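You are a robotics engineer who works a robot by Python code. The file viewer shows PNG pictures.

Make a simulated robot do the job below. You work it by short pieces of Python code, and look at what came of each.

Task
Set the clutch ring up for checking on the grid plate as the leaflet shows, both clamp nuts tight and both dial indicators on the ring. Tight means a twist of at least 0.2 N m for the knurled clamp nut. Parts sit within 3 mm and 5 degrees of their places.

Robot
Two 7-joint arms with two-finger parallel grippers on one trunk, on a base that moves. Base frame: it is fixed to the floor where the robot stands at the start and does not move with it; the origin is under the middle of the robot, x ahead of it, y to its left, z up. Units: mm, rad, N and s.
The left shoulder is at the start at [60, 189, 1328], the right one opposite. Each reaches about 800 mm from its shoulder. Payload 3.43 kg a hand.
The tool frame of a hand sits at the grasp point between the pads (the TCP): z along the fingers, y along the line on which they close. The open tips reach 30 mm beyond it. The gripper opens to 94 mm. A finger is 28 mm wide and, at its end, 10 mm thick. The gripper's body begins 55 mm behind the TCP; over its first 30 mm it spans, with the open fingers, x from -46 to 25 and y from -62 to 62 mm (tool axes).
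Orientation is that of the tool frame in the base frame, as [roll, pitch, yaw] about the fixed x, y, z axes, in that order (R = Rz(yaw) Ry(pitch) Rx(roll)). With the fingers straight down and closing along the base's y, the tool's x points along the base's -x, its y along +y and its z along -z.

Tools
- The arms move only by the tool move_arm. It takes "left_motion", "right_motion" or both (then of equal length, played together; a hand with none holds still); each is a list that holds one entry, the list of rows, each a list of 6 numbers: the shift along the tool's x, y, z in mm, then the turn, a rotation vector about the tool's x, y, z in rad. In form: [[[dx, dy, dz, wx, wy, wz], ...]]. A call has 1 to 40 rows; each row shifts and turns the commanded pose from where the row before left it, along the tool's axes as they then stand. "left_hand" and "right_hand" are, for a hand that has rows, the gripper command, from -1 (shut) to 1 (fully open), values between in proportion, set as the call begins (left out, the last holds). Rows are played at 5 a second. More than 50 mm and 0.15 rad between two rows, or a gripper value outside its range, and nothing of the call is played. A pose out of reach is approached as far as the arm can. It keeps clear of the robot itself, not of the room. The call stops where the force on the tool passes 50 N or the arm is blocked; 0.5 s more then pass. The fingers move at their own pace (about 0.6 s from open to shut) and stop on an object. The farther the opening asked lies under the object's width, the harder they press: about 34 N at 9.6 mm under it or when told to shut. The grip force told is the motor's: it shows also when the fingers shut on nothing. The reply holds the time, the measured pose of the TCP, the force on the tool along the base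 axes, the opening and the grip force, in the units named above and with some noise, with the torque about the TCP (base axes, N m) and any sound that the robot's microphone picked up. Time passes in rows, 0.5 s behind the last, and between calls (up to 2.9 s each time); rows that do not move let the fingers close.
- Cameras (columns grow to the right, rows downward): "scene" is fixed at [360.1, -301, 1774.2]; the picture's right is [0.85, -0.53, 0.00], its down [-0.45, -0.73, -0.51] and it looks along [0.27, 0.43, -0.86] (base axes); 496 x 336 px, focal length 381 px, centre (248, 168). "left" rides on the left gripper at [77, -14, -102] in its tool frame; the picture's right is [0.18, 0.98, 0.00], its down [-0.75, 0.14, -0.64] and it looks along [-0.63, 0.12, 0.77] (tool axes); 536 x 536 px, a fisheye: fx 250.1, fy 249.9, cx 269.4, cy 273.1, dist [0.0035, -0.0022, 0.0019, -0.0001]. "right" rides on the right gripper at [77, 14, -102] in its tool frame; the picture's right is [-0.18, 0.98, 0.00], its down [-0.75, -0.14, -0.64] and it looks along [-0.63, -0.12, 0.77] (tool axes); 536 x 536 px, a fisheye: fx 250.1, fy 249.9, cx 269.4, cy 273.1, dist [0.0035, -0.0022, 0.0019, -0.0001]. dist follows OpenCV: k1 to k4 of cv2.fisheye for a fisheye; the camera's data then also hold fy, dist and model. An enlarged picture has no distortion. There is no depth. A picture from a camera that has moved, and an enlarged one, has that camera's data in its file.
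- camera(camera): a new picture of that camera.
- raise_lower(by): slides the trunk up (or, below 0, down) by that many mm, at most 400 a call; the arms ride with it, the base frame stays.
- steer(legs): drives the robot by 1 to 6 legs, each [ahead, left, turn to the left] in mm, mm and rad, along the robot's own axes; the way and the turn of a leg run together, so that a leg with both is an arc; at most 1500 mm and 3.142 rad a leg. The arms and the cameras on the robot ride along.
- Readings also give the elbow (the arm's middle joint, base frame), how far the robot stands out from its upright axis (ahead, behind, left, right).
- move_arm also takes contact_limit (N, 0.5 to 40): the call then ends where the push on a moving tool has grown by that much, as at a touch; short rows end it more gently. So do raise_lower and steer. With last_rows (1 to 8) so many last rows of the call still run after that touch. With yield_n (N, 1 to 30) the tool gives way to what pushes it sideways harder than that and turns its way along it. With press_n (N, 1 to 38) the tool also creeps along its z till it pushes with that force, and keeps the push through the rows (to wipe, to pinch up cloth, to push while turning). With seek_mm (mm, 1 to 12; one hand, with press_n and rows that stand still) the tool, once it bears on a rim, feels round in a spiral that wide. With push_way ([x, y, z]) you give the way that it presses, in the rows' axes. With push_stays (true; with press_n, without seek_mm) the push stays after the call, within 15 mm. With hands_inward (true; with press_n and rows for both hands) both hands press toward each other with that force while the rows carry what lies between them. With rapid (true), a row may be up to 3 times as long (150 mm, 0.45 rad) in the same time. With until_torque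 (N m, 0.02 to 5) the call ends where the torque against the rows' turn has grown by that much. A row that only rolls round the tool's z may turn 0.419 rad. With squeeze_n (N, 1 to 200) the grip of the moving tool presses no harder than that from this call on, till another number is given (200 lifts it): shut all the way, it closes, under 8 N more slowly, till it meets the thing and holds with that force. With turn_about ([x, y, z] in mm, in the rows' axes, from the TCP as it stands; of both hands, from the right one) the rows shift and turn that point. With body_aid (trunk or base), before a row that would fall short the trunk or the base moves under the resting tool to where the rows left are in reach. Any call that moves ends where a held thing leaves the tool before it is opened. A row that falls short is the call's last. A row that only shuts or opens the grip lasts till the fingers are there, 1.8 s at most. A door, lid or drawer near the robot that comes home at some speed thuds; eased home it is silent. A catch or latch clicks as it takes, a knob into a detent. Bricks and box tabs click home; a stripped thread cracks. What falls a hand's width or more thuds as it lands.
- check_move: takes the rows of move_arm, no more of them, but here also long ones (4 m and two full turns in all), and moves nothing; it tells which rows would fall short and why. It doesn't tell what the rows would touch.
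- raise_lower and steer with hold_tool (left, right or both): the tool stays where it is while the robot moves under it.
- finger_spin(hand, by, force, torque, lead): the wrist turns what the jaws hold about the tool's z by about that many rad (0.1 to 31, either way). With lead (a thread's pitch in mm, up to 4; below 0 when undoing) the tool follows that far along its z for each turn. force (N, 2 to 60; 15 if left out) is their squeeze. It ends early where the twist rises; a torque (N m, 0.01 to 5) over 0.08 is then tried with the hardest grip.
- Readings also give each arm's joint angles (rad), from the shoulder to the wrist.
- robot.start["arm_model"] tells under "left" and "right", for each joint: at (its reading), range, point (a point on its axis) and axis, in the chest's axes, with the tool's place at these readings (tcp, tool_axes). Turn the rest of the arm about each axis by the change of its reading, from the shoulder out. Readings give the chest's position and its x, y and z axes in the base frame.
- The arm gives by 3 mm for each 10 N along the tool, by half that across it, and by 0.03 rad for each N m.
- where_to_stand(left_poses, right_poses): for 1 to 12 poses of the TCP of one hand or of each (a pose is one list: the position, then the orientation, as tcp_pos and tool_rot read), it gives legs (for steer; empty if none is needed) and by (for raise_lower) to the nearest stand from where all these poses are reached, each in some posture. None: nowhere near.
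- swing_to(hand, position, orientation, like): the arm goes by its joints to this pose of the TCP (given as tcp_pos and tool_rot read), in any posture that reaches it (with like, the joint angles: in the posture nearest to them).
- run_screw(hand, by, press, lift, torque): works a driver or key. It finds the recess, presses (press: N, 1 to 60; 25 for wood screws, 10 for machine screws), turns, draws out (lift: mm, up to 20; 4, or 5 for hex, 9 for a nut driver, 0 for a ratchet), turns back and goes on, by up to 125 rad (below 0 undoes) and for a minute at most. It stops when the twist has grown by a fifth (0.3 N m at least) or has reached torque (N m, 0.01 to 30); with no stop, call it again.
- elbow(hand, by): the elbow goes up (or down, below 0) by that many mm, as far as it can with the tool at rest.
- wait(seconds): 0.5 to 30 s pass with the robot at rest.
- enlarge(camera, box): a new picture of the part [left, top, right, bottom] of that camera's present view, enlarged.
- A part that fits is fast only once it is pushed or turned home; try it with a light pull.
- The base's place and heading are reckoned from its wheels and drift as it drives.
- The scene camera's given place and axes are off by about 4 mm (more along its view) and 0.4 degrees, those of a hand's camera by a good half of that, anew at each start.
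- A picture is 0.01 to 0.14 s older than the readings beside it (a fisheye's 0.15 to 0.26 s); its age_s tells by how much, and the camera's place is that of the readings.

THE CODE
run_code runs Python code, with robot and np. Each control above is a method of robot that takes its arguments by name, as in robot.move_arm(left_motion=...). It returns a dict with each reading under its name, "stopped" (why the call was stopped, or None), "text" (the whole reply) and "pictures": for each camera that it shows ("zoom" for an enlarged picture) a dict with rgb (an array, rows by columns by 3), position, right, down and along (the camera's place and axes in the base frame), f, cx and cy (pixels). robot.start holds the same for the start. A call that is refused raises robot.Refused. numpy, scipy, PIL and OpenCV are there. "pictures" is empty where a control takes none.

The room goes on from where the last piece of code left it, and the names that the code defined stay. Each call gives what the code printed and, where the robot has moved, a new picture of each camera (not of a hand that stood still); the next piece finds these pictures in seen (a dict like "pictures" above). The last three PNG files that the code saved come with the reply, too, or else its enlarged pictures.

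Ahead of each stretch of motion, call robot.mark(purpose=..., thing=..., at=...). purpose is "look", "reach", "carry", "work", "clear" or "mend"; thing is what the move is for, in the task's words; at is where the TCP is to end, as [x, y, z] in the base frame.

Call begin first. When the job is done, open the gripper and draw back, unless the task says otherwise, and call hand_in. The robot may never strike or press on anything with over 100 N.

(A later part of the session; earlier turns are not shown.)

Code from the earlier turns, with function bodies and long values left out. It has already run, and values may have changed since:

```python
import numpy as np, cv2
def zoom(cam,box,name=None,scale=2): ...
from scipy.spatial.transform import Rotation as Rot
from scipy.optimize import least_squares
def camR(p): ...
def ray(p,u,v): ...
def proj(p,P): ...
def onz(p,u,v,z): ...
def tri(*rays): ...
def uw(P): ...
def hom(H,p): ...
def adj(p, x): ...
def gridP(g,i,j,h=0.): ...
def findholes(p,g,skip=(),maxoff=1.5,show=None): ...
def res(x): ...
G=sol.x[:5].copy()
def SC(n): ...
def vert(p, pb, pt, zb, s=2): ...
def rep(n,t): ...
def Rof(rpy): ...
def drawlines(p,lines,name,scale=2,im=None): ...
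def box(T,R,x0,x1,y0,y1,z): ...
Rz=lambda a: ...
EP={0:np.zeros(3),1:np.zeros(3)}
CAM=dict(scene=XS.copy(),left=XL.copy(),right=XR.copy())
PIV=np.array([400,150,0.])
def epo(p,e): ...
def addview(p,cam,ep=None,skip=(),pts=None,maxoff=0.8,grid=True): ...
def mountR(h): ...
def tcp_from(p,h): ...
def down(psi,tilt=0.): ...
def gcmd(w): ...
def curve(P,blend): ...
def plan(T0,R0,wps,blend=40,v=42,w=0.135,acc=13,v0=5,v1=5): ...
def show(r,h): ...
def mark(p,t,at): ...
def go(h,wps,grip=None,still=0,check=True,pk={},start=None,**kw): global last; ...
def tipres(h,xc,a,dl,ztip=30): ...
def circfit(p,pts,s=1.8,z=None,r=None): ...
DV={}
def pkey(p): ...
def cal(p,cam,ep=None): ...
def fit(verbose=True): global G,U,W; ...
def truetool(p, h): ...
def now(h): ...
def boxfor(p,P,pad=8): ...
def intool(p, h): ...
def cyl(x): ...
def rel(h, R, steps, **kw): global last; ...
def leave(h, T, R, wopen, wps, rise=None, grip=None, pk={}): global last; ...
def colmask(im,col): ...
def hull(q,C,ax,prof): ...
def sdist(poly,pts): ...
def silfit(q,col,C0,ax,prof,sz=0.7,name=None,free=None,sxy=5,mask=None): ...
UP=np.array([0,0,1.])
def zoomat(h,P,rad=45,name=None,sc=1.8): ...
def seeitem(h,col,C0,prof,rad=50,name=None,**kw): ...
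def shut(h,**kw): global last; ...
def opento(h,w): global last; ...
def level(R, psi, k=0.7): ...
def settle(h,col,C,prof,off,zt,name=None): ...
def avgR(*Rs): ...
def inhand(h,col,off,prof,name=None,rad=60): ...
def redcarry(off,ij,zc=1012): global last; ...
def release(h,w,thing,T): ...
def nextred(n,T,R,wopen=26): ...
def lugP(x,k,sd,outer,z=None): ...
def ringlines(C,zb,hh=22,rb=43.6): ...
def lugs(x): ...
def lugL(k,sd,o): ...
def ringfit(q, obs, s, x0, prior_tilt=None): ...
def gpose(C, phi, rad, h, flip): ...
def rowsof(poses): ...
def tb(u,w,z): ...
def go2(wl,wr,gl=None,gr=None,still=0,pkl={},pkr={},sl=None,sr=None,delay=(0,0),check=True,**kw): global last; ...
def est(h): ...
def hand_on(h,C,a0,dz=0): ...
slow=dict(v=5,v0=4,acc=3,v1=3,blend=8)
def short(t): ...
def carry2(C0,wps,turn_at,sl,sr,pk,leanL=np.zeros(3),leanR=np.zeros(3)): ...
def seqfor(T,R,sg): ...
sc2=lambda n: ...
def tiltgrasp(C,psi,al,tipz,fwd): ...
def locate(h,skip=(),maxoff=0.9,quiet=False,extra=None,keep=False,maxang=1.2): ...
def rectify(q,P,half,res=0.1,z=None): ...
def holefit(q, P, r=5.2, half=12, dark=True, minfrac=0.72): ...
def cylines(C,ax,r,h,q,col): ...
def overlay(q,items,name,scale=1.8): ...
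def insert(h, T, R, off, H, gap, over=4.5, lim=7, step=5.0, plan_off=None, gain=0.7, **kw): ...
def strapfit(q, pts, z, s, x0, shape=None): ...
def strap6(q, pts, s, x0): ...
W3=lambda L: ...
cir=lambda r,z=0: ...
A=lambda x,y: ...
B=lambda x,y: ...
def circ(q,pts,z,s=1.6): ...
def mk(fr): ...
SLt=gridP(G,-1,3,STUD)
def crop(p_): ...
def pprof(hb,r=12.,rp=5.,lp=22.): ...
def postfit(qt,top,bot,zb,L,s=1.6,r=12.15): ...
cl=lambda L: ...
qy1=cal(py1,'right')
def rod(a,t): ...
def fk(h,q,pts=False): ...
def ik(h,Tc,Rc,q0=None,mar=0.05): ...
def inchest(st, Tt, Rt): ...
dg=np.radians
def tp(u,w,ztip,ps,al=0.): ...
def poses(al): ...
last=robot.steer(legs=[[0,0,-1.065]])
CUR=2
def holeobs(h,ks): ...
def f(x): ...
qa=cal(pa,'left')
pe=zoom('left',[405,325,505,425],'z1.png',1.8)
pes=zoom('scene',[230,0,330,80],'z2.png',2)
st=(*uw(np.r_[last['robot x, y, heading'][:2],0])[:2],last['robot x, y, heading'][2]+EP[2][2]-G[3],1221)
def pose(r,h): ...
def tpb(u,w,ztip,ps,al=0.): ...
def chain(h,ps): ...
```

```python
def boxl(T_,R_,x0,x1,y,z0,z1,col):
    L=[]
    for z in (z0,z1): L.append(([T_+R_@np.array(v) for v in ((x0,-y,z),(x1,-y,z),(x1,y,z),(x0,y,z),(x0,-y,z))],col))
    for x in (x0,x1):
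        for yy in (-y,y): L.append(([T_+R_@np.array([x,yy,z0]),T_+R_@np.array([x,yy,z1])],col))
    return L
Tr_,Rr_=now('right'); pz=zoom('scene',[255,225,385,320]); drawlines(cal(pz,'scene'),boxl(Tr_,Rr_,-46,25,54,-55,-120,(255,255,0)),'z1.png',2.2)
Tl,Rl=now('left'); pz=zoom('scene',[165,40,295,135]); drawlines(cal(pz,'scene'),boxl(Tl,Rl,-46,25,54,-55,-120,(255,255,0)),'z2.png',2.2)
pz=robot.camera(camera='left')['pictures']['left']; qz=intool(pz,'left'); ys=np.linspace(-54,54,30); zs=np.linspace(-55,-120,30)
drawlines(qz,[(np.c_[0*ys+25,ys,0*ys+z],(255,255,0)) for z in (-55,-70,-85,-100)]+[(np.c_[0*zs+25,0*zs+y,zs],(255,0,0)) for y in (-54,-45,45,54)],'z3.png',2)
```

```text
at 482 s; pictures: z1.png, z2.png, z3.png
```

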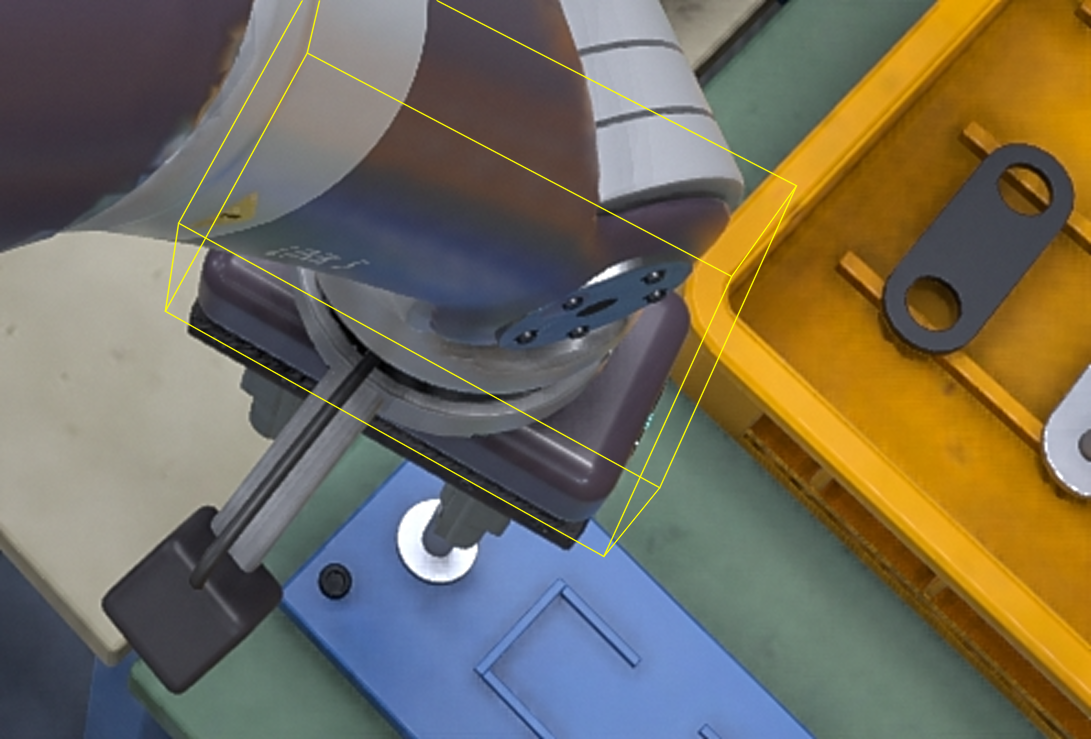

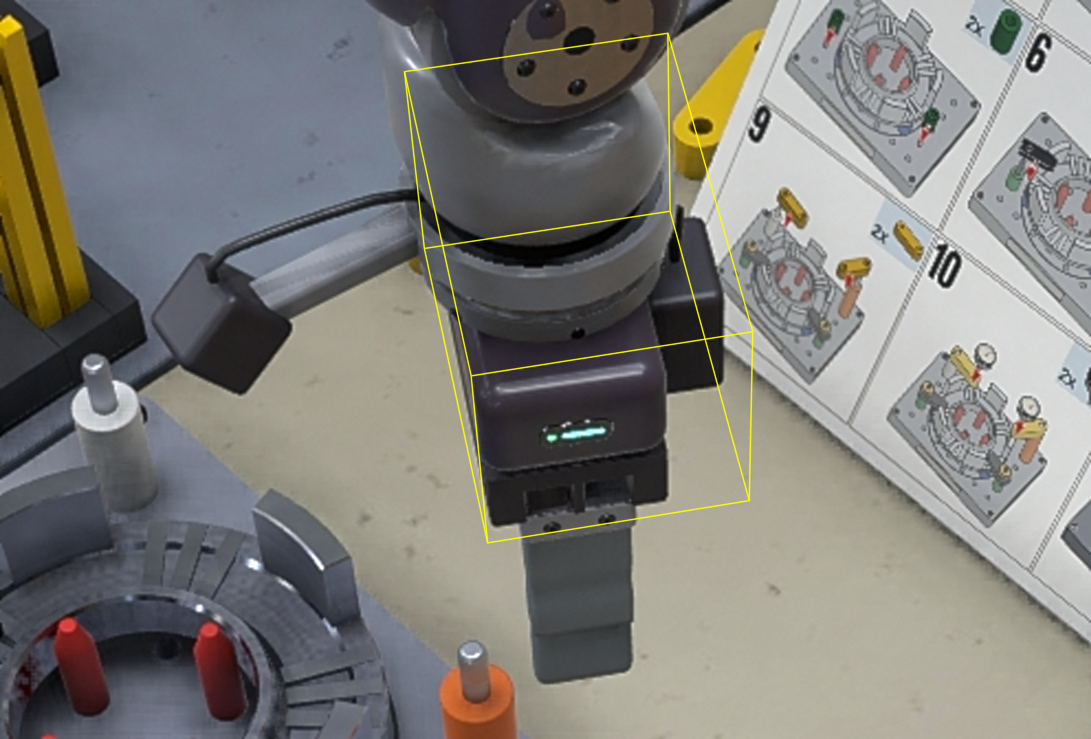

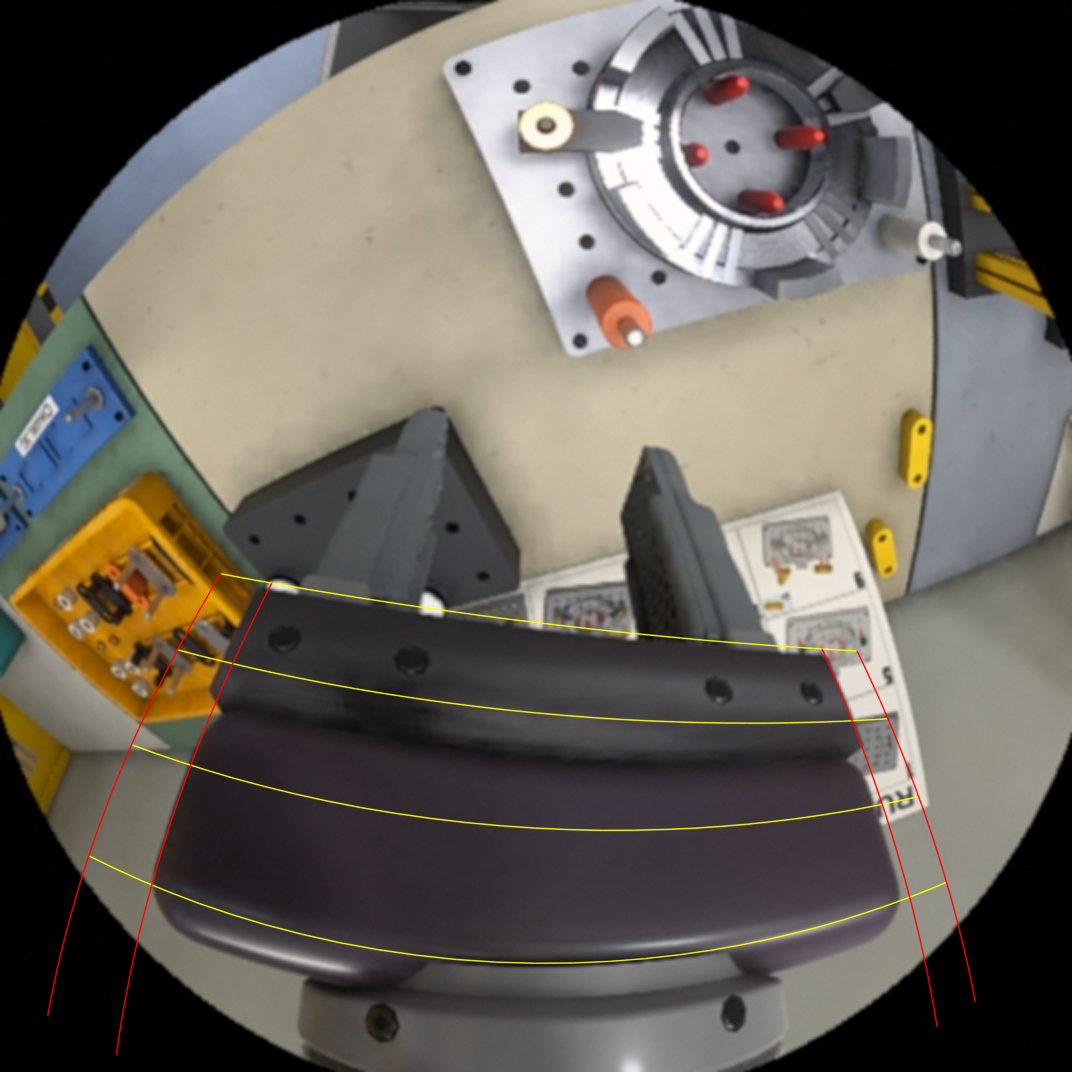

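```python
for al in (13,16):
    seq=[tpb(879.5,372,930,0),tpb(879.5,372,854,0),tpb(879.5,372,930,0),tpb(653,329,985,82),tpb(653,329,926,82),tpb(653,329,985,82),tpb(900,367,1000,15.5,al),tpb(955,358,920,15.5,al),tpb(962,358,857,15.5,al),tpb(950,358,920,15.5,al),tpb(860,350,1010,40,al),tpb(750,240,1020,100,al),tpb(645,131,1012,150,al),tpb(645,131,965,150,al),tpb(645,131,1010,150,al),tpb(778,-213,950,100),tpb(778,-213,897,100)]
    print(al,chain('left',seq))
    for nm,P in (('y2',tp(962,358,857,15.5,al)),('y2up',tp(950,358,930,15.5,al)),('Op',tp(645,131,965,150,al)),('Opup',tp(645,131,1010,150,al))):
        q_,e_=ik('left',*inchest(st,*P),mar=0.02); print('  ',nm,q_,round(e_,1))
```

```text
13 every row is in reach
   y2 [ 0.88  1.52 -0.21  0.97  0.02  0.63 -0.06] 0.0
   y2up [ 0.89  1.04  0.38  0.79  0.02  0.71 -0.07] 0.0
   Op [ 0.34  0.3   0.63  1.92 -0.14  0.52  2.96] 0.0
   Opup [ 0.34  0.57 -0.11  2.36 -0.13  0.55  2.95] 0.0
16 every row is in reach
   y2 [ 0.88  1.48 -0.19  1.07  0.03  0.51 -0.07] 0.0
   y2up [ 0.89  0.91  0.69  0.57  0.02  0.69 -0.08] 0.0
   Op [ 0.33  0.35  0.58  1.9  -0.15  0.58  2.98] 0.0
   Opup [ 0.33  0.53  0.    2.25 -0.14  0.63  2.97] 0.0
at 482 s; pictures: scene
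```

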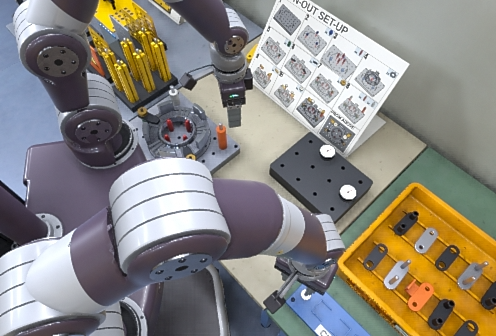

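```python
Y1=[tb(836.3,371.8,869.8),tb(891.2,372.0,869.8)]; dY=(Y1[1]-Y1[0])/np.linalg.norm(Y1[1]-Y1[0]); psy=np.arctan2(dY[1],dY[0])
Tg=np.r_[(Y1[1]-12*dY)[:2],884.]
T,R=est('left')
mark('reach','yellow arm',Tg)
T,R=go('left',[(Tg+[0,0,115]-30*dY,down(psy)),(Tg+[0,0,32],None)],grip=40,still=3,start=(T,R),pk=dict(blend=55))
p=zoomat('left',(Y1[0]+Y1[1])/2,85,'z1.png',1.6)
```

```text
t=486.1 left T=[798.81 523.99 917.34] uw=[879.64 372.7  917.34] psi=0.1821 z=[0.0006, -0.0035, -1.0] F=[0.2, 0.3, 0.3] M=[0.03, 0.01, -0.01] w=39.6 gf=0.0 chest=1221.1 stop=None
    ["left joints allow a turn about the tool's z of: [2.618, -3.316]"]
at 486 s; pictures: scene, left, z1.png
```

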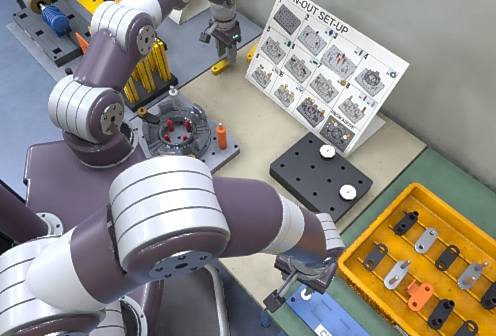

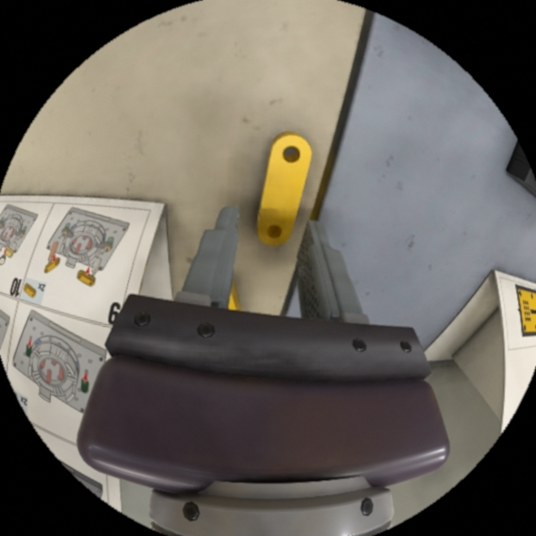

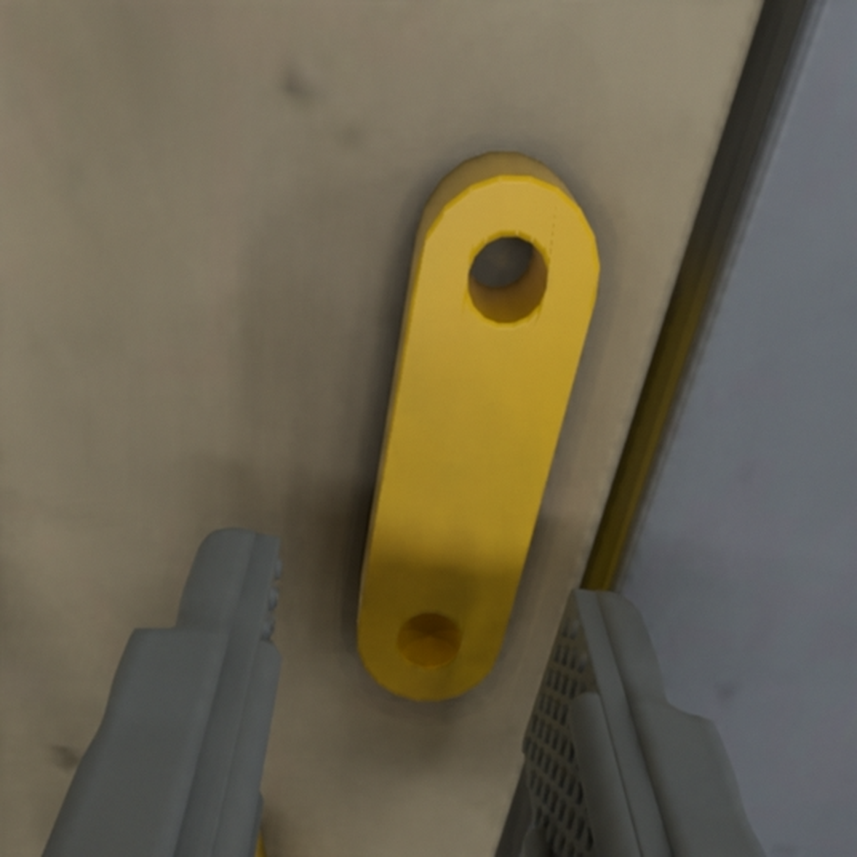

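```python
q=cal(p,'left'); T,R=truetool(p,'left')
hn=[(469,278),(548,279),(510,235),(506,324)]; hf=[(397,641),(461,639),(431,613),(428,667)]
out=[(599,270),(560,440),(515,607),(420,701),(360,640),(385,470),(418,270),(512,176)]
for z in (868,870,872):
    a,b=circ(q,hn,z)[0],circ(q,hf,z)[0]; d_=(b-a)[:2]; L=np.linalg.norm(d_); d_/=L
    P=np.array([onz(q,(u+.5)/1.6,(v+.5)/1.6,z)[:2] for u,v in out])-a[:2]; al_=np.clip(P@d_,0,L); rr=np.linalg.norm(P-np.outer(al_,d_),axis=1)
    print(z,uw(np.r_[a[:2],z]),a[2],uw(np.r_[b[:2],z]),b[2],'L %.2f dir %.2f'%(L,np.degrees(np.arctan2(d_[1],d_[0])-G[3])),rr)
pa2=zoomat('left',tb(940,310,870),60,'z2.png',1.6)
```

```text
868 [833.08 377.09 868.  ] 5.3530283885290615 [889.06 377.52 868.  ] 5.283271073985864 L 55.98 dir 0.44 [12.03 12.55 12.69 12.24 11.58 12.03 12.13 12.05]
870 [832.67 376.84 870.  ] 5.282444756954127 [887.91 377.26 870.  ] 5.213607244086688 L 55.24 dir 0.44 [11.87 12.38 12.52 12.08 11.43 11.87 11.97 11.89]
872 [832.26 376.59 872.  ] 5.211861125379472 [886.76 377.   872.  ] 5.143943414187428 L 54.50 dir 0.44 [11.71 12.22 12.35 11.92 11.28 11.71 11.81 11.73]
at 486 s; pictures: z2.png
```

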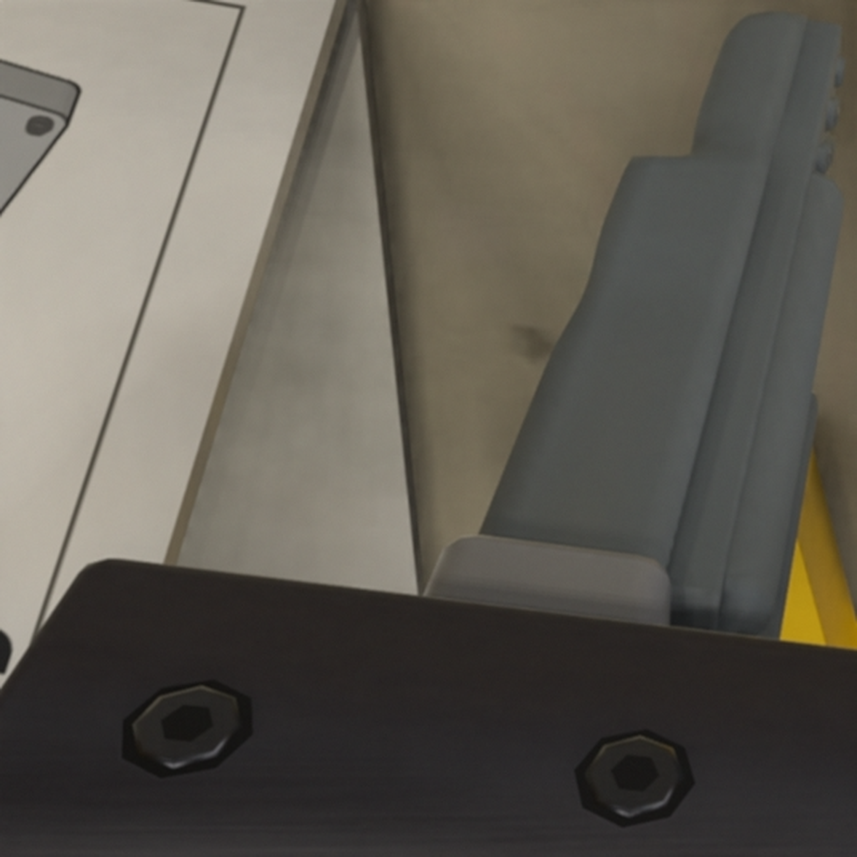

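```python
OFFB=tb(-3.6,5.1,0.7)   # how the far-left corner of the bench reads from the left hand here
psy=G[3]+dg(0.44); Tg=tb(875.6,377.1,884.6); d=Tg-T; d[:2]*=0.9
mark('reach','yellow arm',Tg)
T,R=go('left',[(T+[d[0],d[1],-11],level(R,psy)),(T+d,None)],still=1,start=(T,R),pk=dict(slow,v=7),contact_limit=5)
T,R=shut('left')
p=zoomat('left',T+R@np.array([15,0,14]),95,'z1.png',1.6)
```

```text
t=487.9 left T=[795.24 524.23 883.49] uw=[876.16 373.57 883.49] psi=0.1824 z=[0.0009, -0.0029, -1.0] F=[-0.2, -0.4, 1.0] M=[-0.02, -0.02, 0.01] w=39.6 gf=0.1 chest=1221.1 stop=None
    ["left joints allow a turn about the tool's z of: [2.618, -3.316]"]
t=488.6 left T=[795.45 525.71 882.25] uw=[876.63 375.   882.25] psi=0.1923 z=[-0.0012, -0.0022, -1.0] F=[0.1, 0.2, 0.0] M=[0.03, -0.01, 0.02] w=23.5 gf=34.1 chest=1221.1 stop=None
    ["left joints allow a turn about the tool's z of: [2.618, -3.316]"]
at 489 s; pictures: scene, left, z1.png
```

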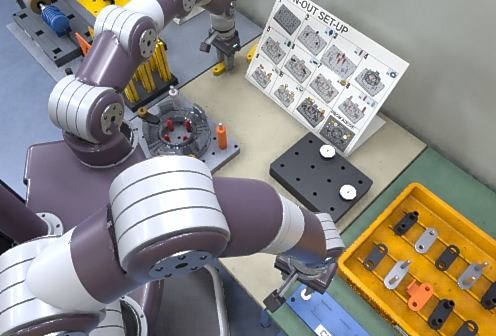

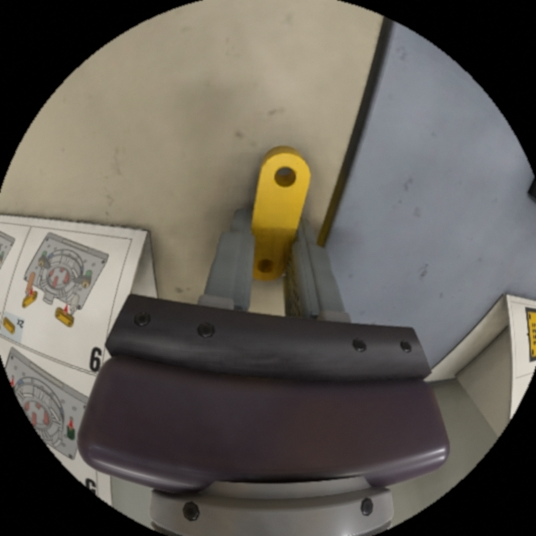

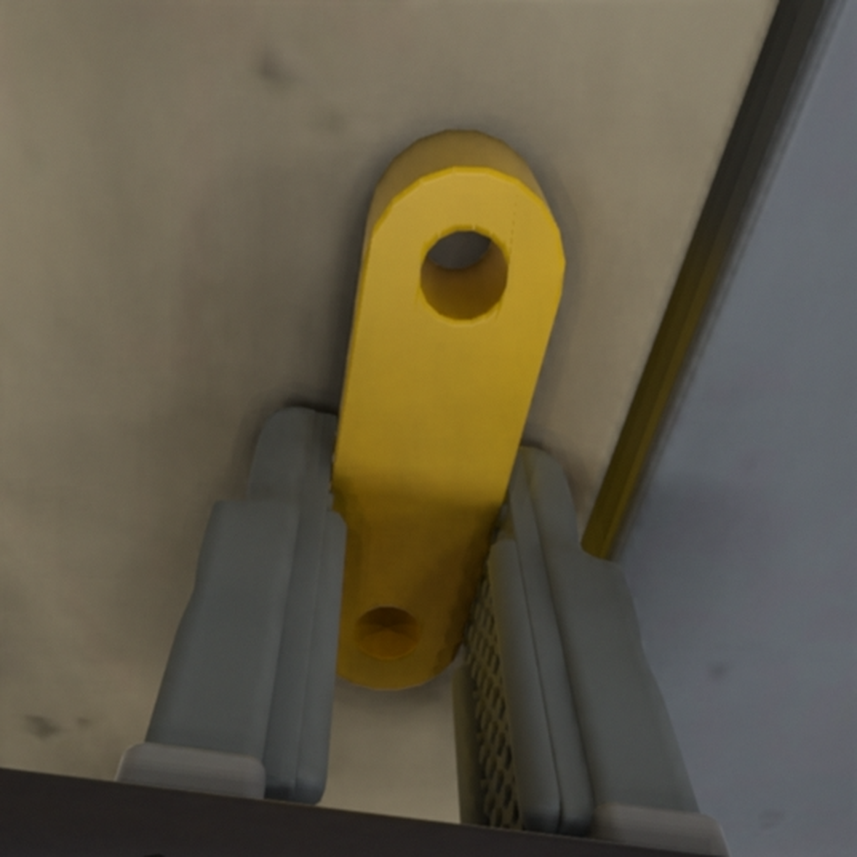

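```python
qt=intool(p,'left')
hn=[(420,275),(508,275),(467,228),(461,322)]; hf=[(355,634),(419,634),(388,606),(385,661)]
for z in (10,11,12,13):
    a,b=circ(qt,hn,z)[0],circ(qt,hf,z)[0]; print(z,a,b,np.linalg.norm((a-b)[:2]))
X,e=tri(ray(qt,463.5/1.6,129.5/1.6),(onz(qt,462.5/1.6,167.5/1.6,12),UP)); print('bottom',X,e)
PW=gridP(G,2,3,70.3); psW=G[3]+dg(82.25); RW=down(psW)
offy=np.array([-11.3,0.,32.]); Th=PW+[0,0,7]-RW@offy; T,R=est('left')
A0=T+[0,0,115]+tb(-20,0,0); A3=Th+[0,0,32]+tb(0,-10,0)
wps=[(T+[0,0,45],None),(A0,down(psy+0.2)),(A3,RW),(Th,None)]
rows,X=plan(T,R,wps,blend=[25,50,25]); print(len(rows),robot.check_move(left_motion=[rows])['text']); print(np.array([uw(x) for x in X]))
```

```text
10 [43.31 -0.87  5.19] [-10.37  -0.46   5.09] 53.68582862712073
11 [43.   -0.74  5.24] [-11.16  -0.33   5.13] 54.163985973485964
12 [42.7  -0.62  5.29] [-11.94  -0.2    5.18] 54.64214332263523
13 [42.39 -0.49  5.33] [-12.73  -0.07   5.23] 55.12030066763583
bottom [54.34 -2.99 29.81] [np.float64(0.5363444720847026), np.float64(0.5363444720847048)]
16 every row is in reach
[[ 876.28  374.48  882.82]
 [ 876.28  374.48  893.27]
 [ 875.86  374.48  915.14]
 [ 870.47  374.48  947.99]
 [ 854.71  372.91  983.5 ]
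 [ 833.8   368.16  996.88]
 [ 814.63  363.22 1001.67]
 [ 795.04  357.95 1003.74]
 [ 775.43  352.66 1005.64]
 [ 755.83  347.36 1007.54]
 [ 736.22  342.07 1009.43]
 [ 716.61  336.78 1011.33]
 [ 697.01  331.49 1013.22]
 [ 677.4   326.19 1015.12]
 [ 661.02  323.15 1012.3 ]
 [ 653.21  326.55  995.43]
 [ 653.16  329.65  985.46]]
at 489 s; pictures: scene
```

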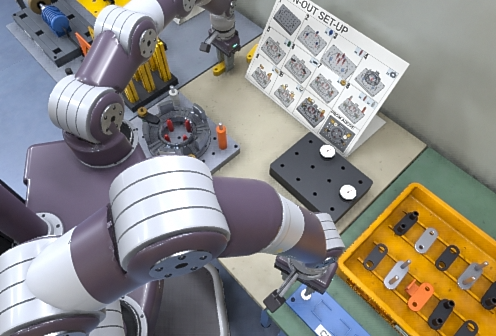

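```python
offy=np.array([-12.4,-0.1,32.6]); RW=down(psW-0.007); Th=PW+[0,0,8]-RW@offy
A3=Th+[0,0,32]+tb(0,-8,0)
wps=[(T+[0,0,45],None),(A0,down(psy+0.2)),(A3,RW),(Th,None)]
mark('carry','yellow arm',Th-[0,0,32])
T,R=go('left',wps,still=3,start=(T,R),pk=dict(blend=[25,50,25]))
T,R=locate('left'); print('hole bottom rel pin top',T+R@offy-PW)
p=zoomat('left',T+R@np.array([10,0,24]),95,'z1.png',1.6)
c=proj(cal(robot.camera(camera='scene')['pictures']['scene'],'scene'),PW); ps_=zoom('scene',[int(c[0]-42),int(c[1]-28),int(c[0]+42),int(c[1]+28)],'z2.png',2); qs=cal(ps_,'scene')
```

```text
t=492.3 left T=[581.36 441.62 985.31] uw=[650.96 330.54 985.31] psi=1.6075 z=[-0.0033, 0.002, -1.0] F=[-0.9, 0.1, -0.7] M=[-0.03, -0.03, 0.0] w=23.5 gf=33.4 chest=1221.2 stop=None
    ["left joints allow a turn about the tool's z of: [3.84, -2.094]"]
holes [(-2, 3)] max mm 0.03 dv [-1.61 -3.02  0.2 ] [ 4.14 -2.43 -3.27] T [583.82 439.5  982.87] z [0.0015, -0.0012, -1.0] psi 1.6084
hole bottom rel pin top [ 0.32 -0.56  3.8 ]
at 492 s; pictures: scene, left, z1.png, z2.png
```

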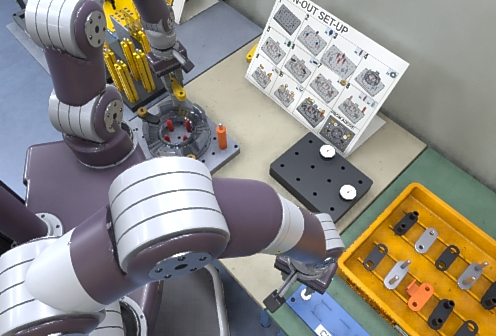

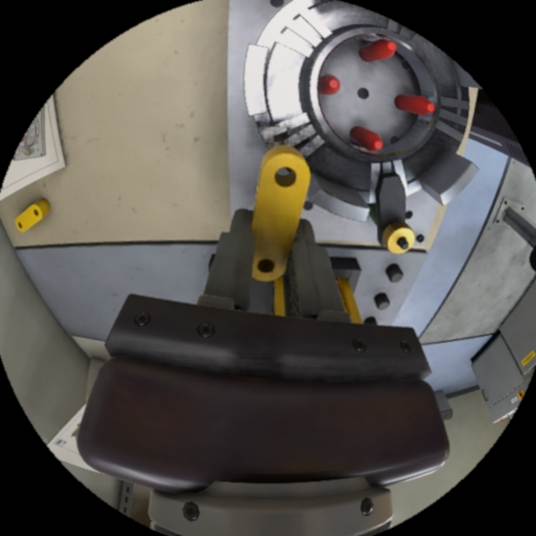

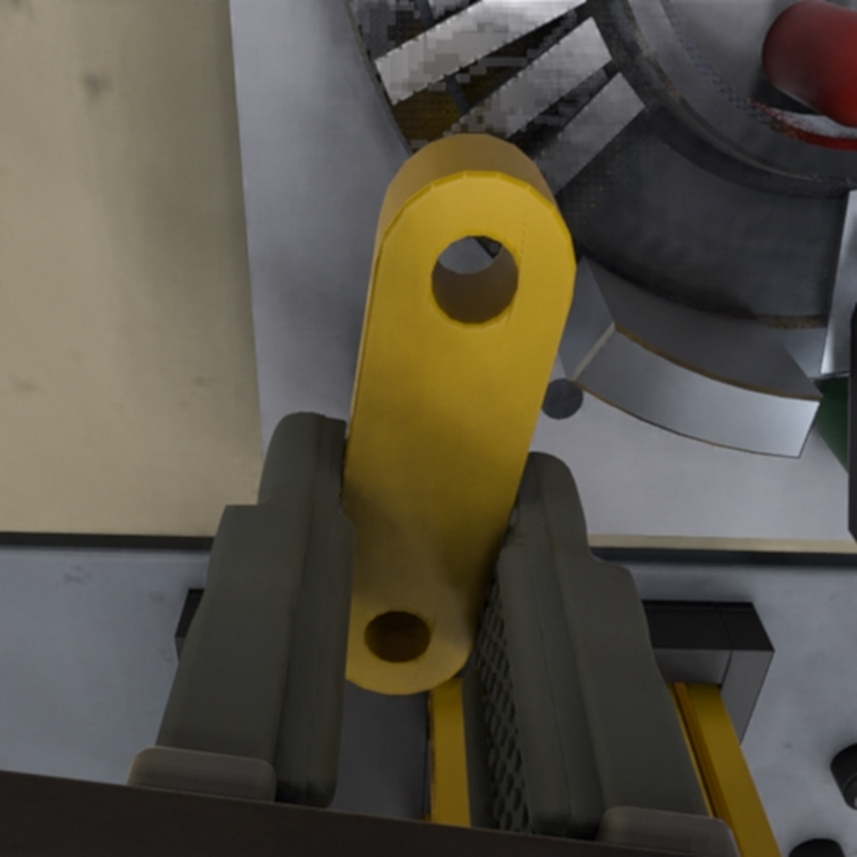

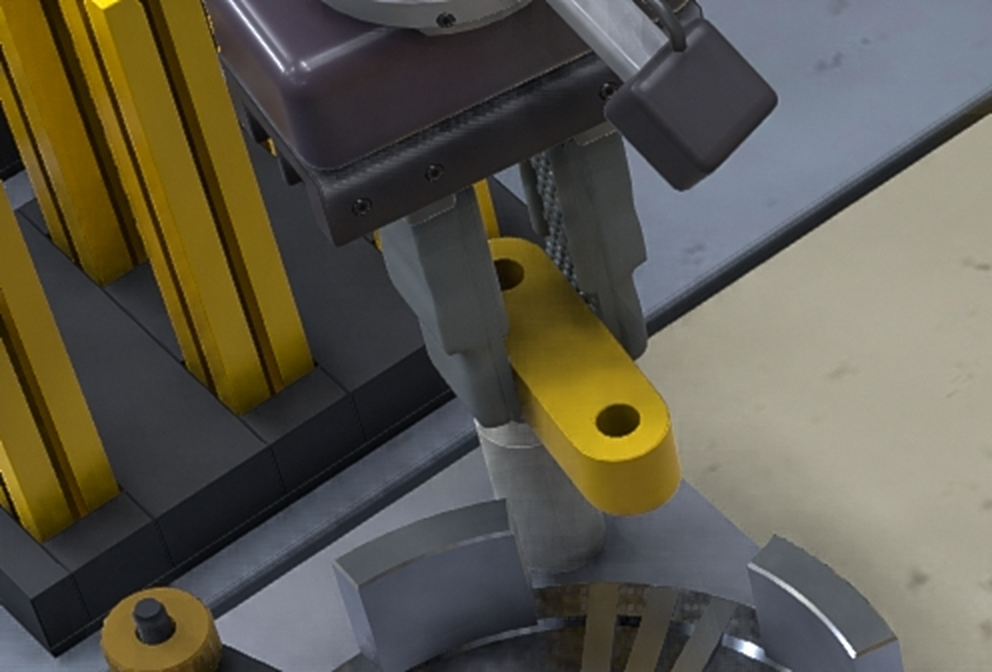

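```python
def loc2(h,ks,pts=(),sp=4.,sr=0.004,minfrac=0.55,quiet=False):
    # like locate, with a wide prior; pts: (picture, pixel, point)
    p0=robot.camera(camera=h)['pictures'][h]; k=pkey(p0); q=cal(p0,h); obs=[]
    for g in ks:
        P=gridP(G,*g); uv=proj(q,P); c=(P-q['position'])@camR(q)
        if np.arctan2(np.hypot(c[0],c[1]),c[2])>1.15 or min(uv)<4 or max(uv)>532: continue
        rad=max(24,1.3*250*14/np.linalg.norm(c)); uv=np.clip(uv,rad,536-rad)
        p=zoom(h,[int(uv[0]-rad),int(uv[1]-rad),int(uv[0]+rad),int(uv[1]+rad)]); o=holefit(cal(p,h),P,half=13,minfrac=minfrac)
        if o is not None: obs.append((g,p,o,P))
    obs+=[('pt',p_,o,P) for p_,o,P in pts]
    def res(dv,ob):
        r=[dv[:3]/sp,dv[3:]/sr]
        for g,p,o,P in ob: r.append((onz(epo(adj(p,CAM[h]+dv),EP[CUR]),*o,P[2])-P)[:2]/(0.08 if g!='pt' else 0.15))
        return np.concatenate(r)
    while True:
        s=least_squares(res,np.zeros(6),args=(obs,),x_scale='jac'); e=np.linalg.norm(s.fun[6:].reshape(-1,2),axis=1)*0.08
        if e.max()<0.3 or len(obs)<=3: break
        obs.pop(int(e.argmax()))
    DV.pop(k,None); T0,R0=truetool(p0,h); DV[k]=s.x; T,R=truetool(p0,h)
    if not quiet: print('holes',[o[0] for o in obs],'res',e,'shift',T-T0,'rot',Rot.from_matrix(R@R0.T).as_rotvec()*1000,'sd',np.sqrt(np.diag(np.linalg.inv(s.jac.T@s.jac)))[:3],'T',T,'z',np.round(R[:,2],4).tolist(),'psi %.4f'%np.arctan2(-R[0,1],R[1,1]))
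    return T,R
ALLF=[(0,0),(-2,3),(0,3),(1,3),(2,2),(2,-2),(1,-3),(0,-3),(-2,-3),(-2,-2),(-2,2),(-1,1),(1,1),(1,-1),(-1,-1)]
T,R=loc2('left',ALLF); print('hole bottom rel pin top',T+R@offy-PW)
p=zoomat('left',T+R@np.array([10,0,24]),95); qr=cal(p,'left')
pk_=zoom('left',[270,20,440,270]); drawlines(cal(pk_,'left'),[(gridP(G,*g)+cir(5.2),(255,0,0)) for g in ALLF]+[(SLt+cir(2.8),(0,255,0))],'z1.png',2)
for a,b in (((475,280),(618,420)),((398,636),(504,273))):
    X,e=tri(ray(qr,(a[0]+.5)/1.6,(a[1]+.5)/1.6),ray(qs,(b[0]+.5)/2,(b[1]+.5)/2)); print(X,e,R.T@(X-T))
Wp0=gridP(G,2,3)
drawlines(qs,[(Wp0+cir(12.15,46),(255,0,0)),(Wp0+cir(12.15,0),(255,0,0)),(SLt+cir(2.8),(0,255,0)),(T+(np.array([-12.4,-.1,12.6])+cir(5.2))@R.T,(0,255,255)),(T+(np.array([42.6,-.5,12.6])+cir(5.2))@R.T,(0,255,255))],'z2.png',2)
```

```text
holes [(0, 0), (-2, 3), (1, 3)] res [0.01 0.03 0.02] shift [ 4.95 -4.24 -0.5 ] rot [-1.85 -0.08 -7.27] sd [0.47 0.69 0.42] T [586.32 437.38 984.81] z [-0.0032, 0.0002, -1.0] psi 1.6002
hole bottom rel pin top [ 2.77 -2.64  5.75]
[587.86 395.   971.22] [np.float64(0.03435574572458682), np.float64(0.03435574572461273)] [42.41 -0.34 13.57]
[586.09 448.69 973.  ] [np.float64(0.0027352190183591234), np.float64(0.002735219018327457)] [-11.3   -0.14  11.81]
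at 492 s; pictures: z1.png, z2.png
```

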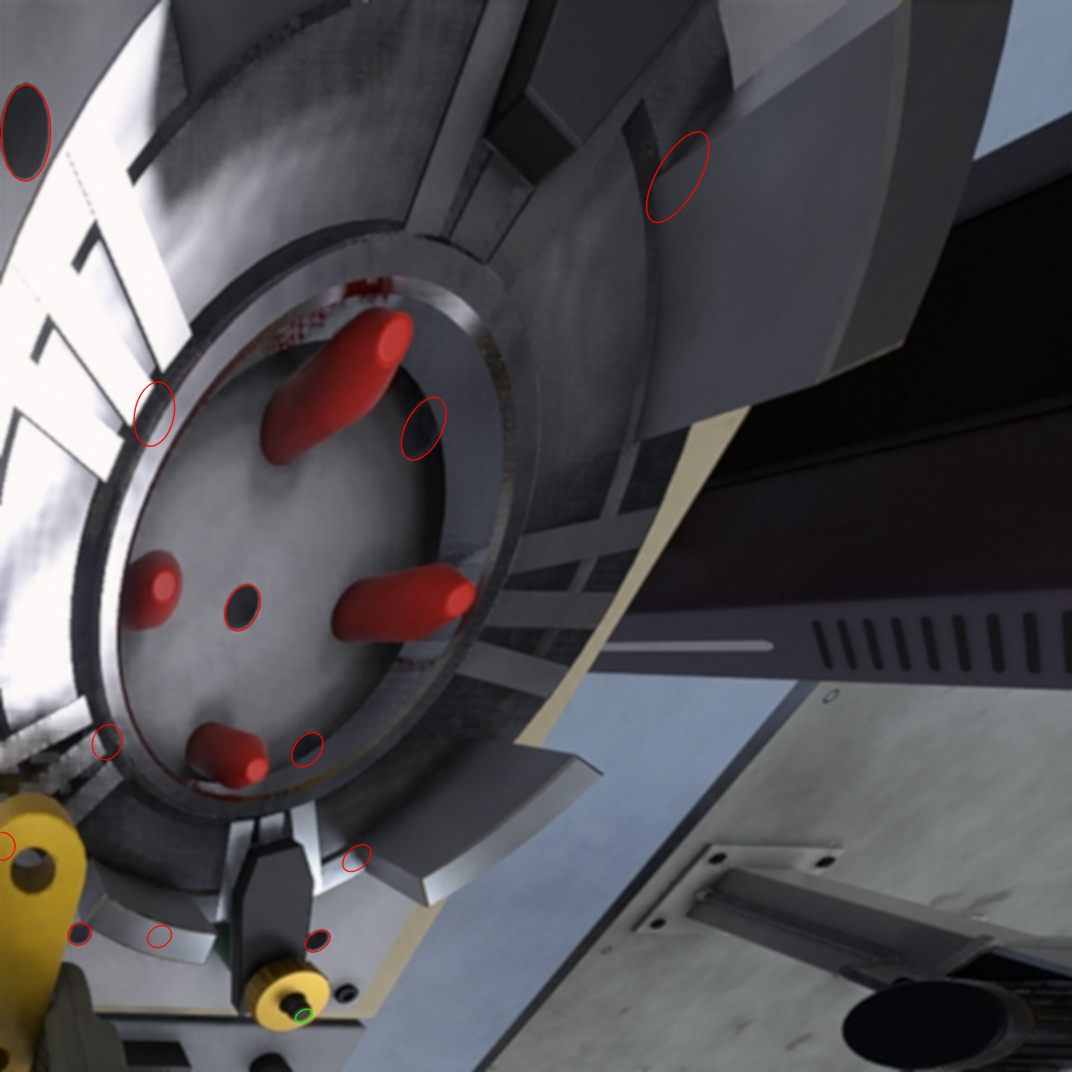

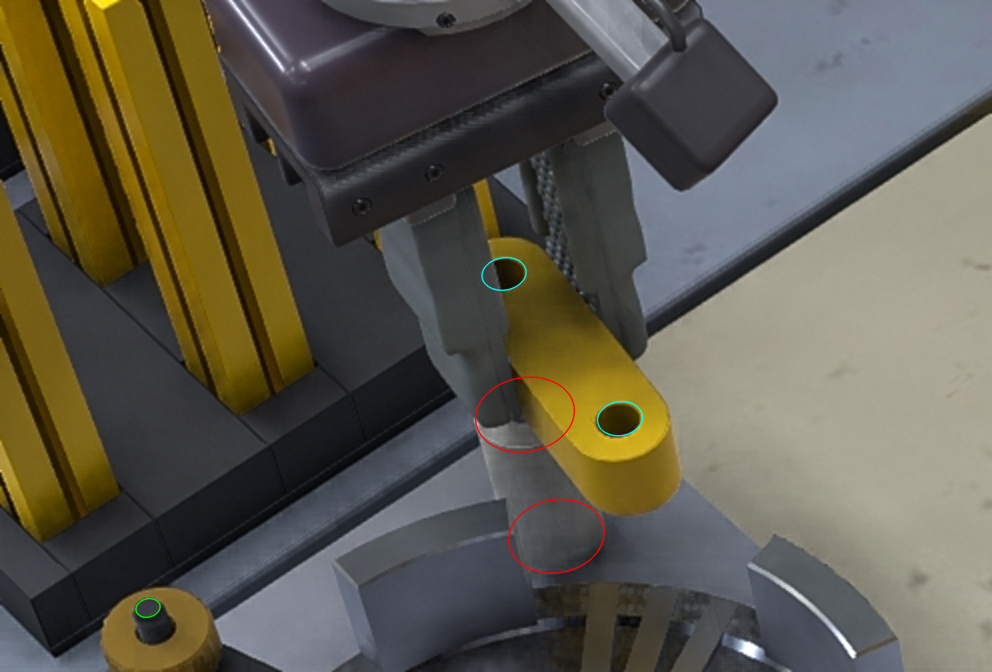

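```python
Tt,Rt=T.copy(),R.copy()
p0=robot.camera(camera='left')['pictures']['left']; kL=pkey(p0); dvL=DV.pop(kL); Te,Re=truetool(p0,'left'); print('tracking',Th-Te,Th-pose(last,'left')[0])
dtr=Th-(Te+pose(last,'left')[0])/2
Tr_,Rr_=loc2('right',[(-2,-3),(0,-3),(1,-3),(-2,-2),(2,-2)])
def shiftEP(P,sh,rot):
    e=EP[CUR]; Rr=Rz(rot); EP[CUR]=np.r_[(Rr@(np.r_[e[:2],0]+PIV-P)+P-PIV)[:2]+sh[:2],e[2]+rot]
DV.pop(pkey(robot.camera(camera='right')['pictures']['right']),None)
shiftEP(Te,(Tt-Te)*0.95,-0.004); print(EP[2])
T,R=loc2('left',ALLF)
offy=np.array([-12.1,-0.1,32.5]); HY=gridP(G,2,3,46.3)
d=HY-(T+R@offy); print(d)
lat=d[:2]-0.3*dtr[:2]; print(lat)
rows=[[lat[0]*.5,lat[1]*.5,-0.5],[lat[0]*.5,lat[1]*.5,-0.5],[0,0,-0.7],[0,0,-1],[0,0,-1.5],[0,0,-2],[0,0,-2.5]]+[[0,0,-5]]*4+[[0,0,-2.5],[0,0,-1.5],[0,0,-1.5]]
rel('left',R,rows,contact_limit=6)
T,R=loc2('left',ALLF); e=T+R@offy-HY; print('seat error',e)
p=zoomat('left',T+R@np.array([10,0,24]),95,'z1.png',1.6)
ps_=zoom('scene',[int(c[0]-42),int(c[1]-28),int(c[0]+42),int(c[1]+28)],'z2.png',2)
```

```text
tracking [ 2.18 -1.59  1.75] [ 1.7  -1.67  1.96]
holes [(-2, -3), (0, -3), (1, -3), (-2, -2), (2, -2)] res [0.03 0.05 0.04 0.03 0.06] shift [-3.05 -2.16 -0.31] rot [ 0.75  0.53 -8.1 ] sd [0.64 0.81 0.58] T [ 542.95 -195.06 1047.67] z [0.0059, 0.0004, -1.0] psi 0.4673
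[ 2.86 -5.75 -0.02]
holes [(0, 0), (-2, 3), (1, 3)] res [0.01 0.01 0.  ] shift [ 0.22 -0.35 -0.47] rot [-0.87 -0.44 -3.55] sd [0.47 0.69 0.42] T [586.29 437.24 984.84] z [-0.0029, 0.0011, -1.0] psi 1.5999
[ -2.76   3.04 -29.89]
[-3.35  3.53]
t=494.6 left T=[583.12 440.93 980.93] uw=[652.57 329.55 980.93] psi=1.6039 z=[-0.0021, -0.0, -1.0] F=[0.0, -0.1, -0.3] M=[-0.01, 0.02, 0.02] w=23.5 gf=33.6 chest=1221.1 stop=stopped in row 9 (left hand): the force on the tool changed by as much as was asked; the commanded pose now lies on the row's line, as far along as the tool got
    ["left joints allow a turn about the tool's z of: [3.84, -2.094]", "stopped in row 9 (left hand): the force on the tool changed by as much as was asked; the commanded pose now lies on the row's line, as far along as the tool got"]
holes [(0, 0), (-2, 3)] res [0.01 0.01] shift [-1.89  0.44  0.22] rot [-1.01 -0.56 -4.49] sd [0.74 1.03 0.51] T [581.24 441.36 981.15] z [-0.0015, -0.001, -1.0] psi 1.5994
seat error [-2.24  1.01 26.18]
at 495 s; pictures: scene, left, z1.png, z2.png
```

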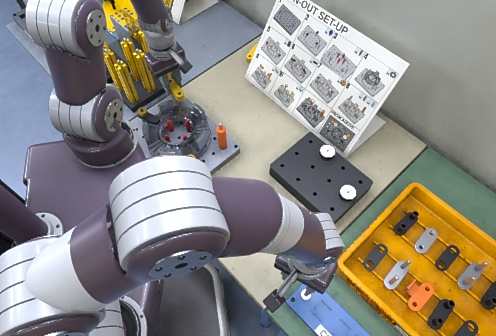

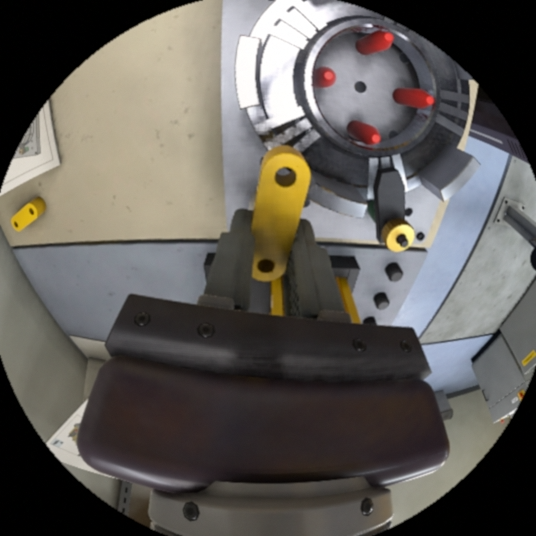

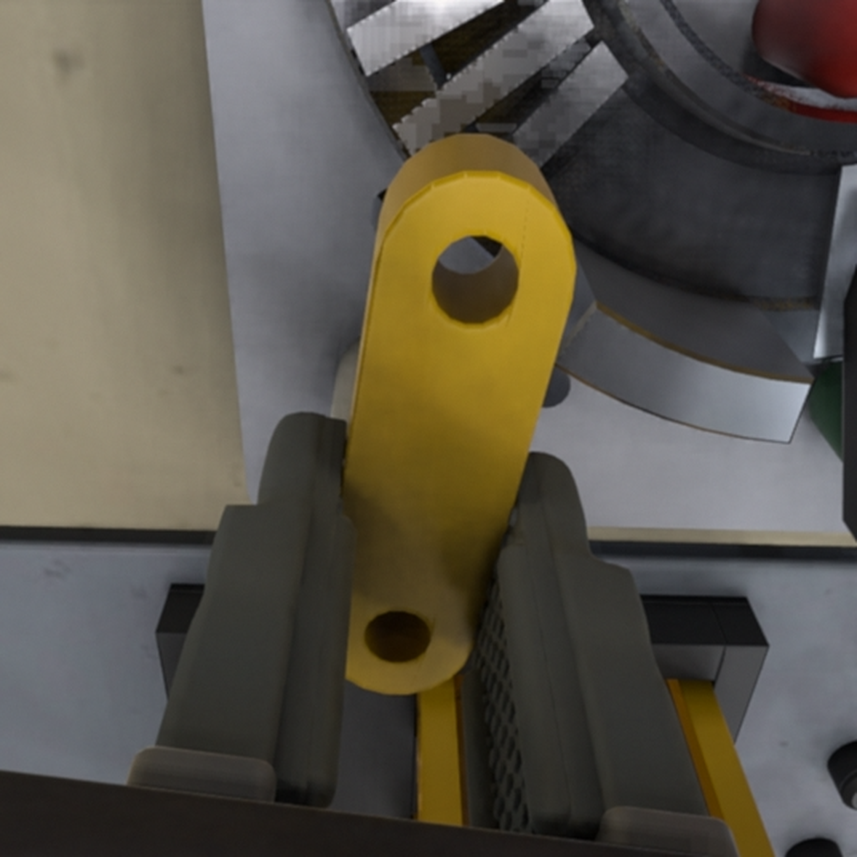

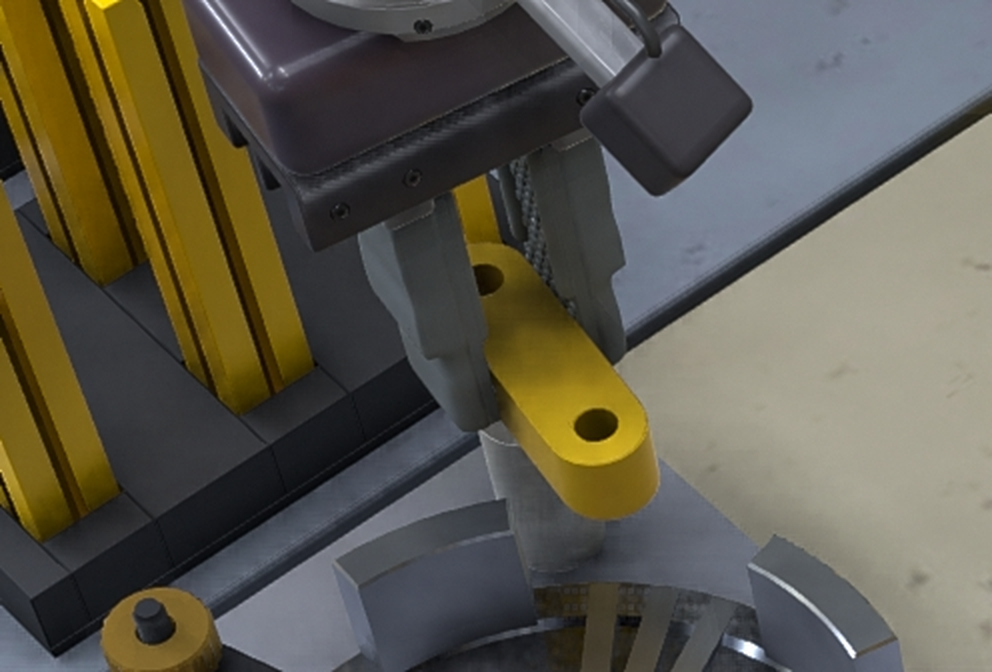

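```python
mark('mend','yellow arm',HY-R@offy)
d=np.r_[-e[:2],0]
rel('left',R,[d/2,d/2]+[[0,0,0]]*3,press_n=3.5)
T,R=loc2('left',ALLF); e=T+R@offy-HY; print('seat error',e)
ps_=zoom('scene',[int(c[0]-42),int(c[1]-28),int(c[0]+42),int(c[1]+28)],'z2.png',2)
```

```text
t=495.8 left T=[586.15 440.99 976.76] uw=[655.56 329.07 976.76] psi=1.6053 z=[-0.0017, 0.0004, -1.0] F=[0.2, -0.4, -0.2] M=[0.0, 0.03, -0.03] w=23.1 gf=34.6 chest=1221.2 stop=None
    ["left joints allow a turn about the tool's z of: [3.84, -2.094]"]
holes [(0, 0), (-2, 3), (1, 3)] res [0.01 0.02 0.01] shift [-1.37  0.15  0.98] rot [-0.65  0.9  -5.9 ] sd [0.46 0.66 0.43] T [584.78 441.15 977.73] z [-0.0026, -0.0003, -1.0] psi 1.5994
seat error [ 1.27  0.81 22.77]
at 496 s; pictures: scene, left, z2.png
```

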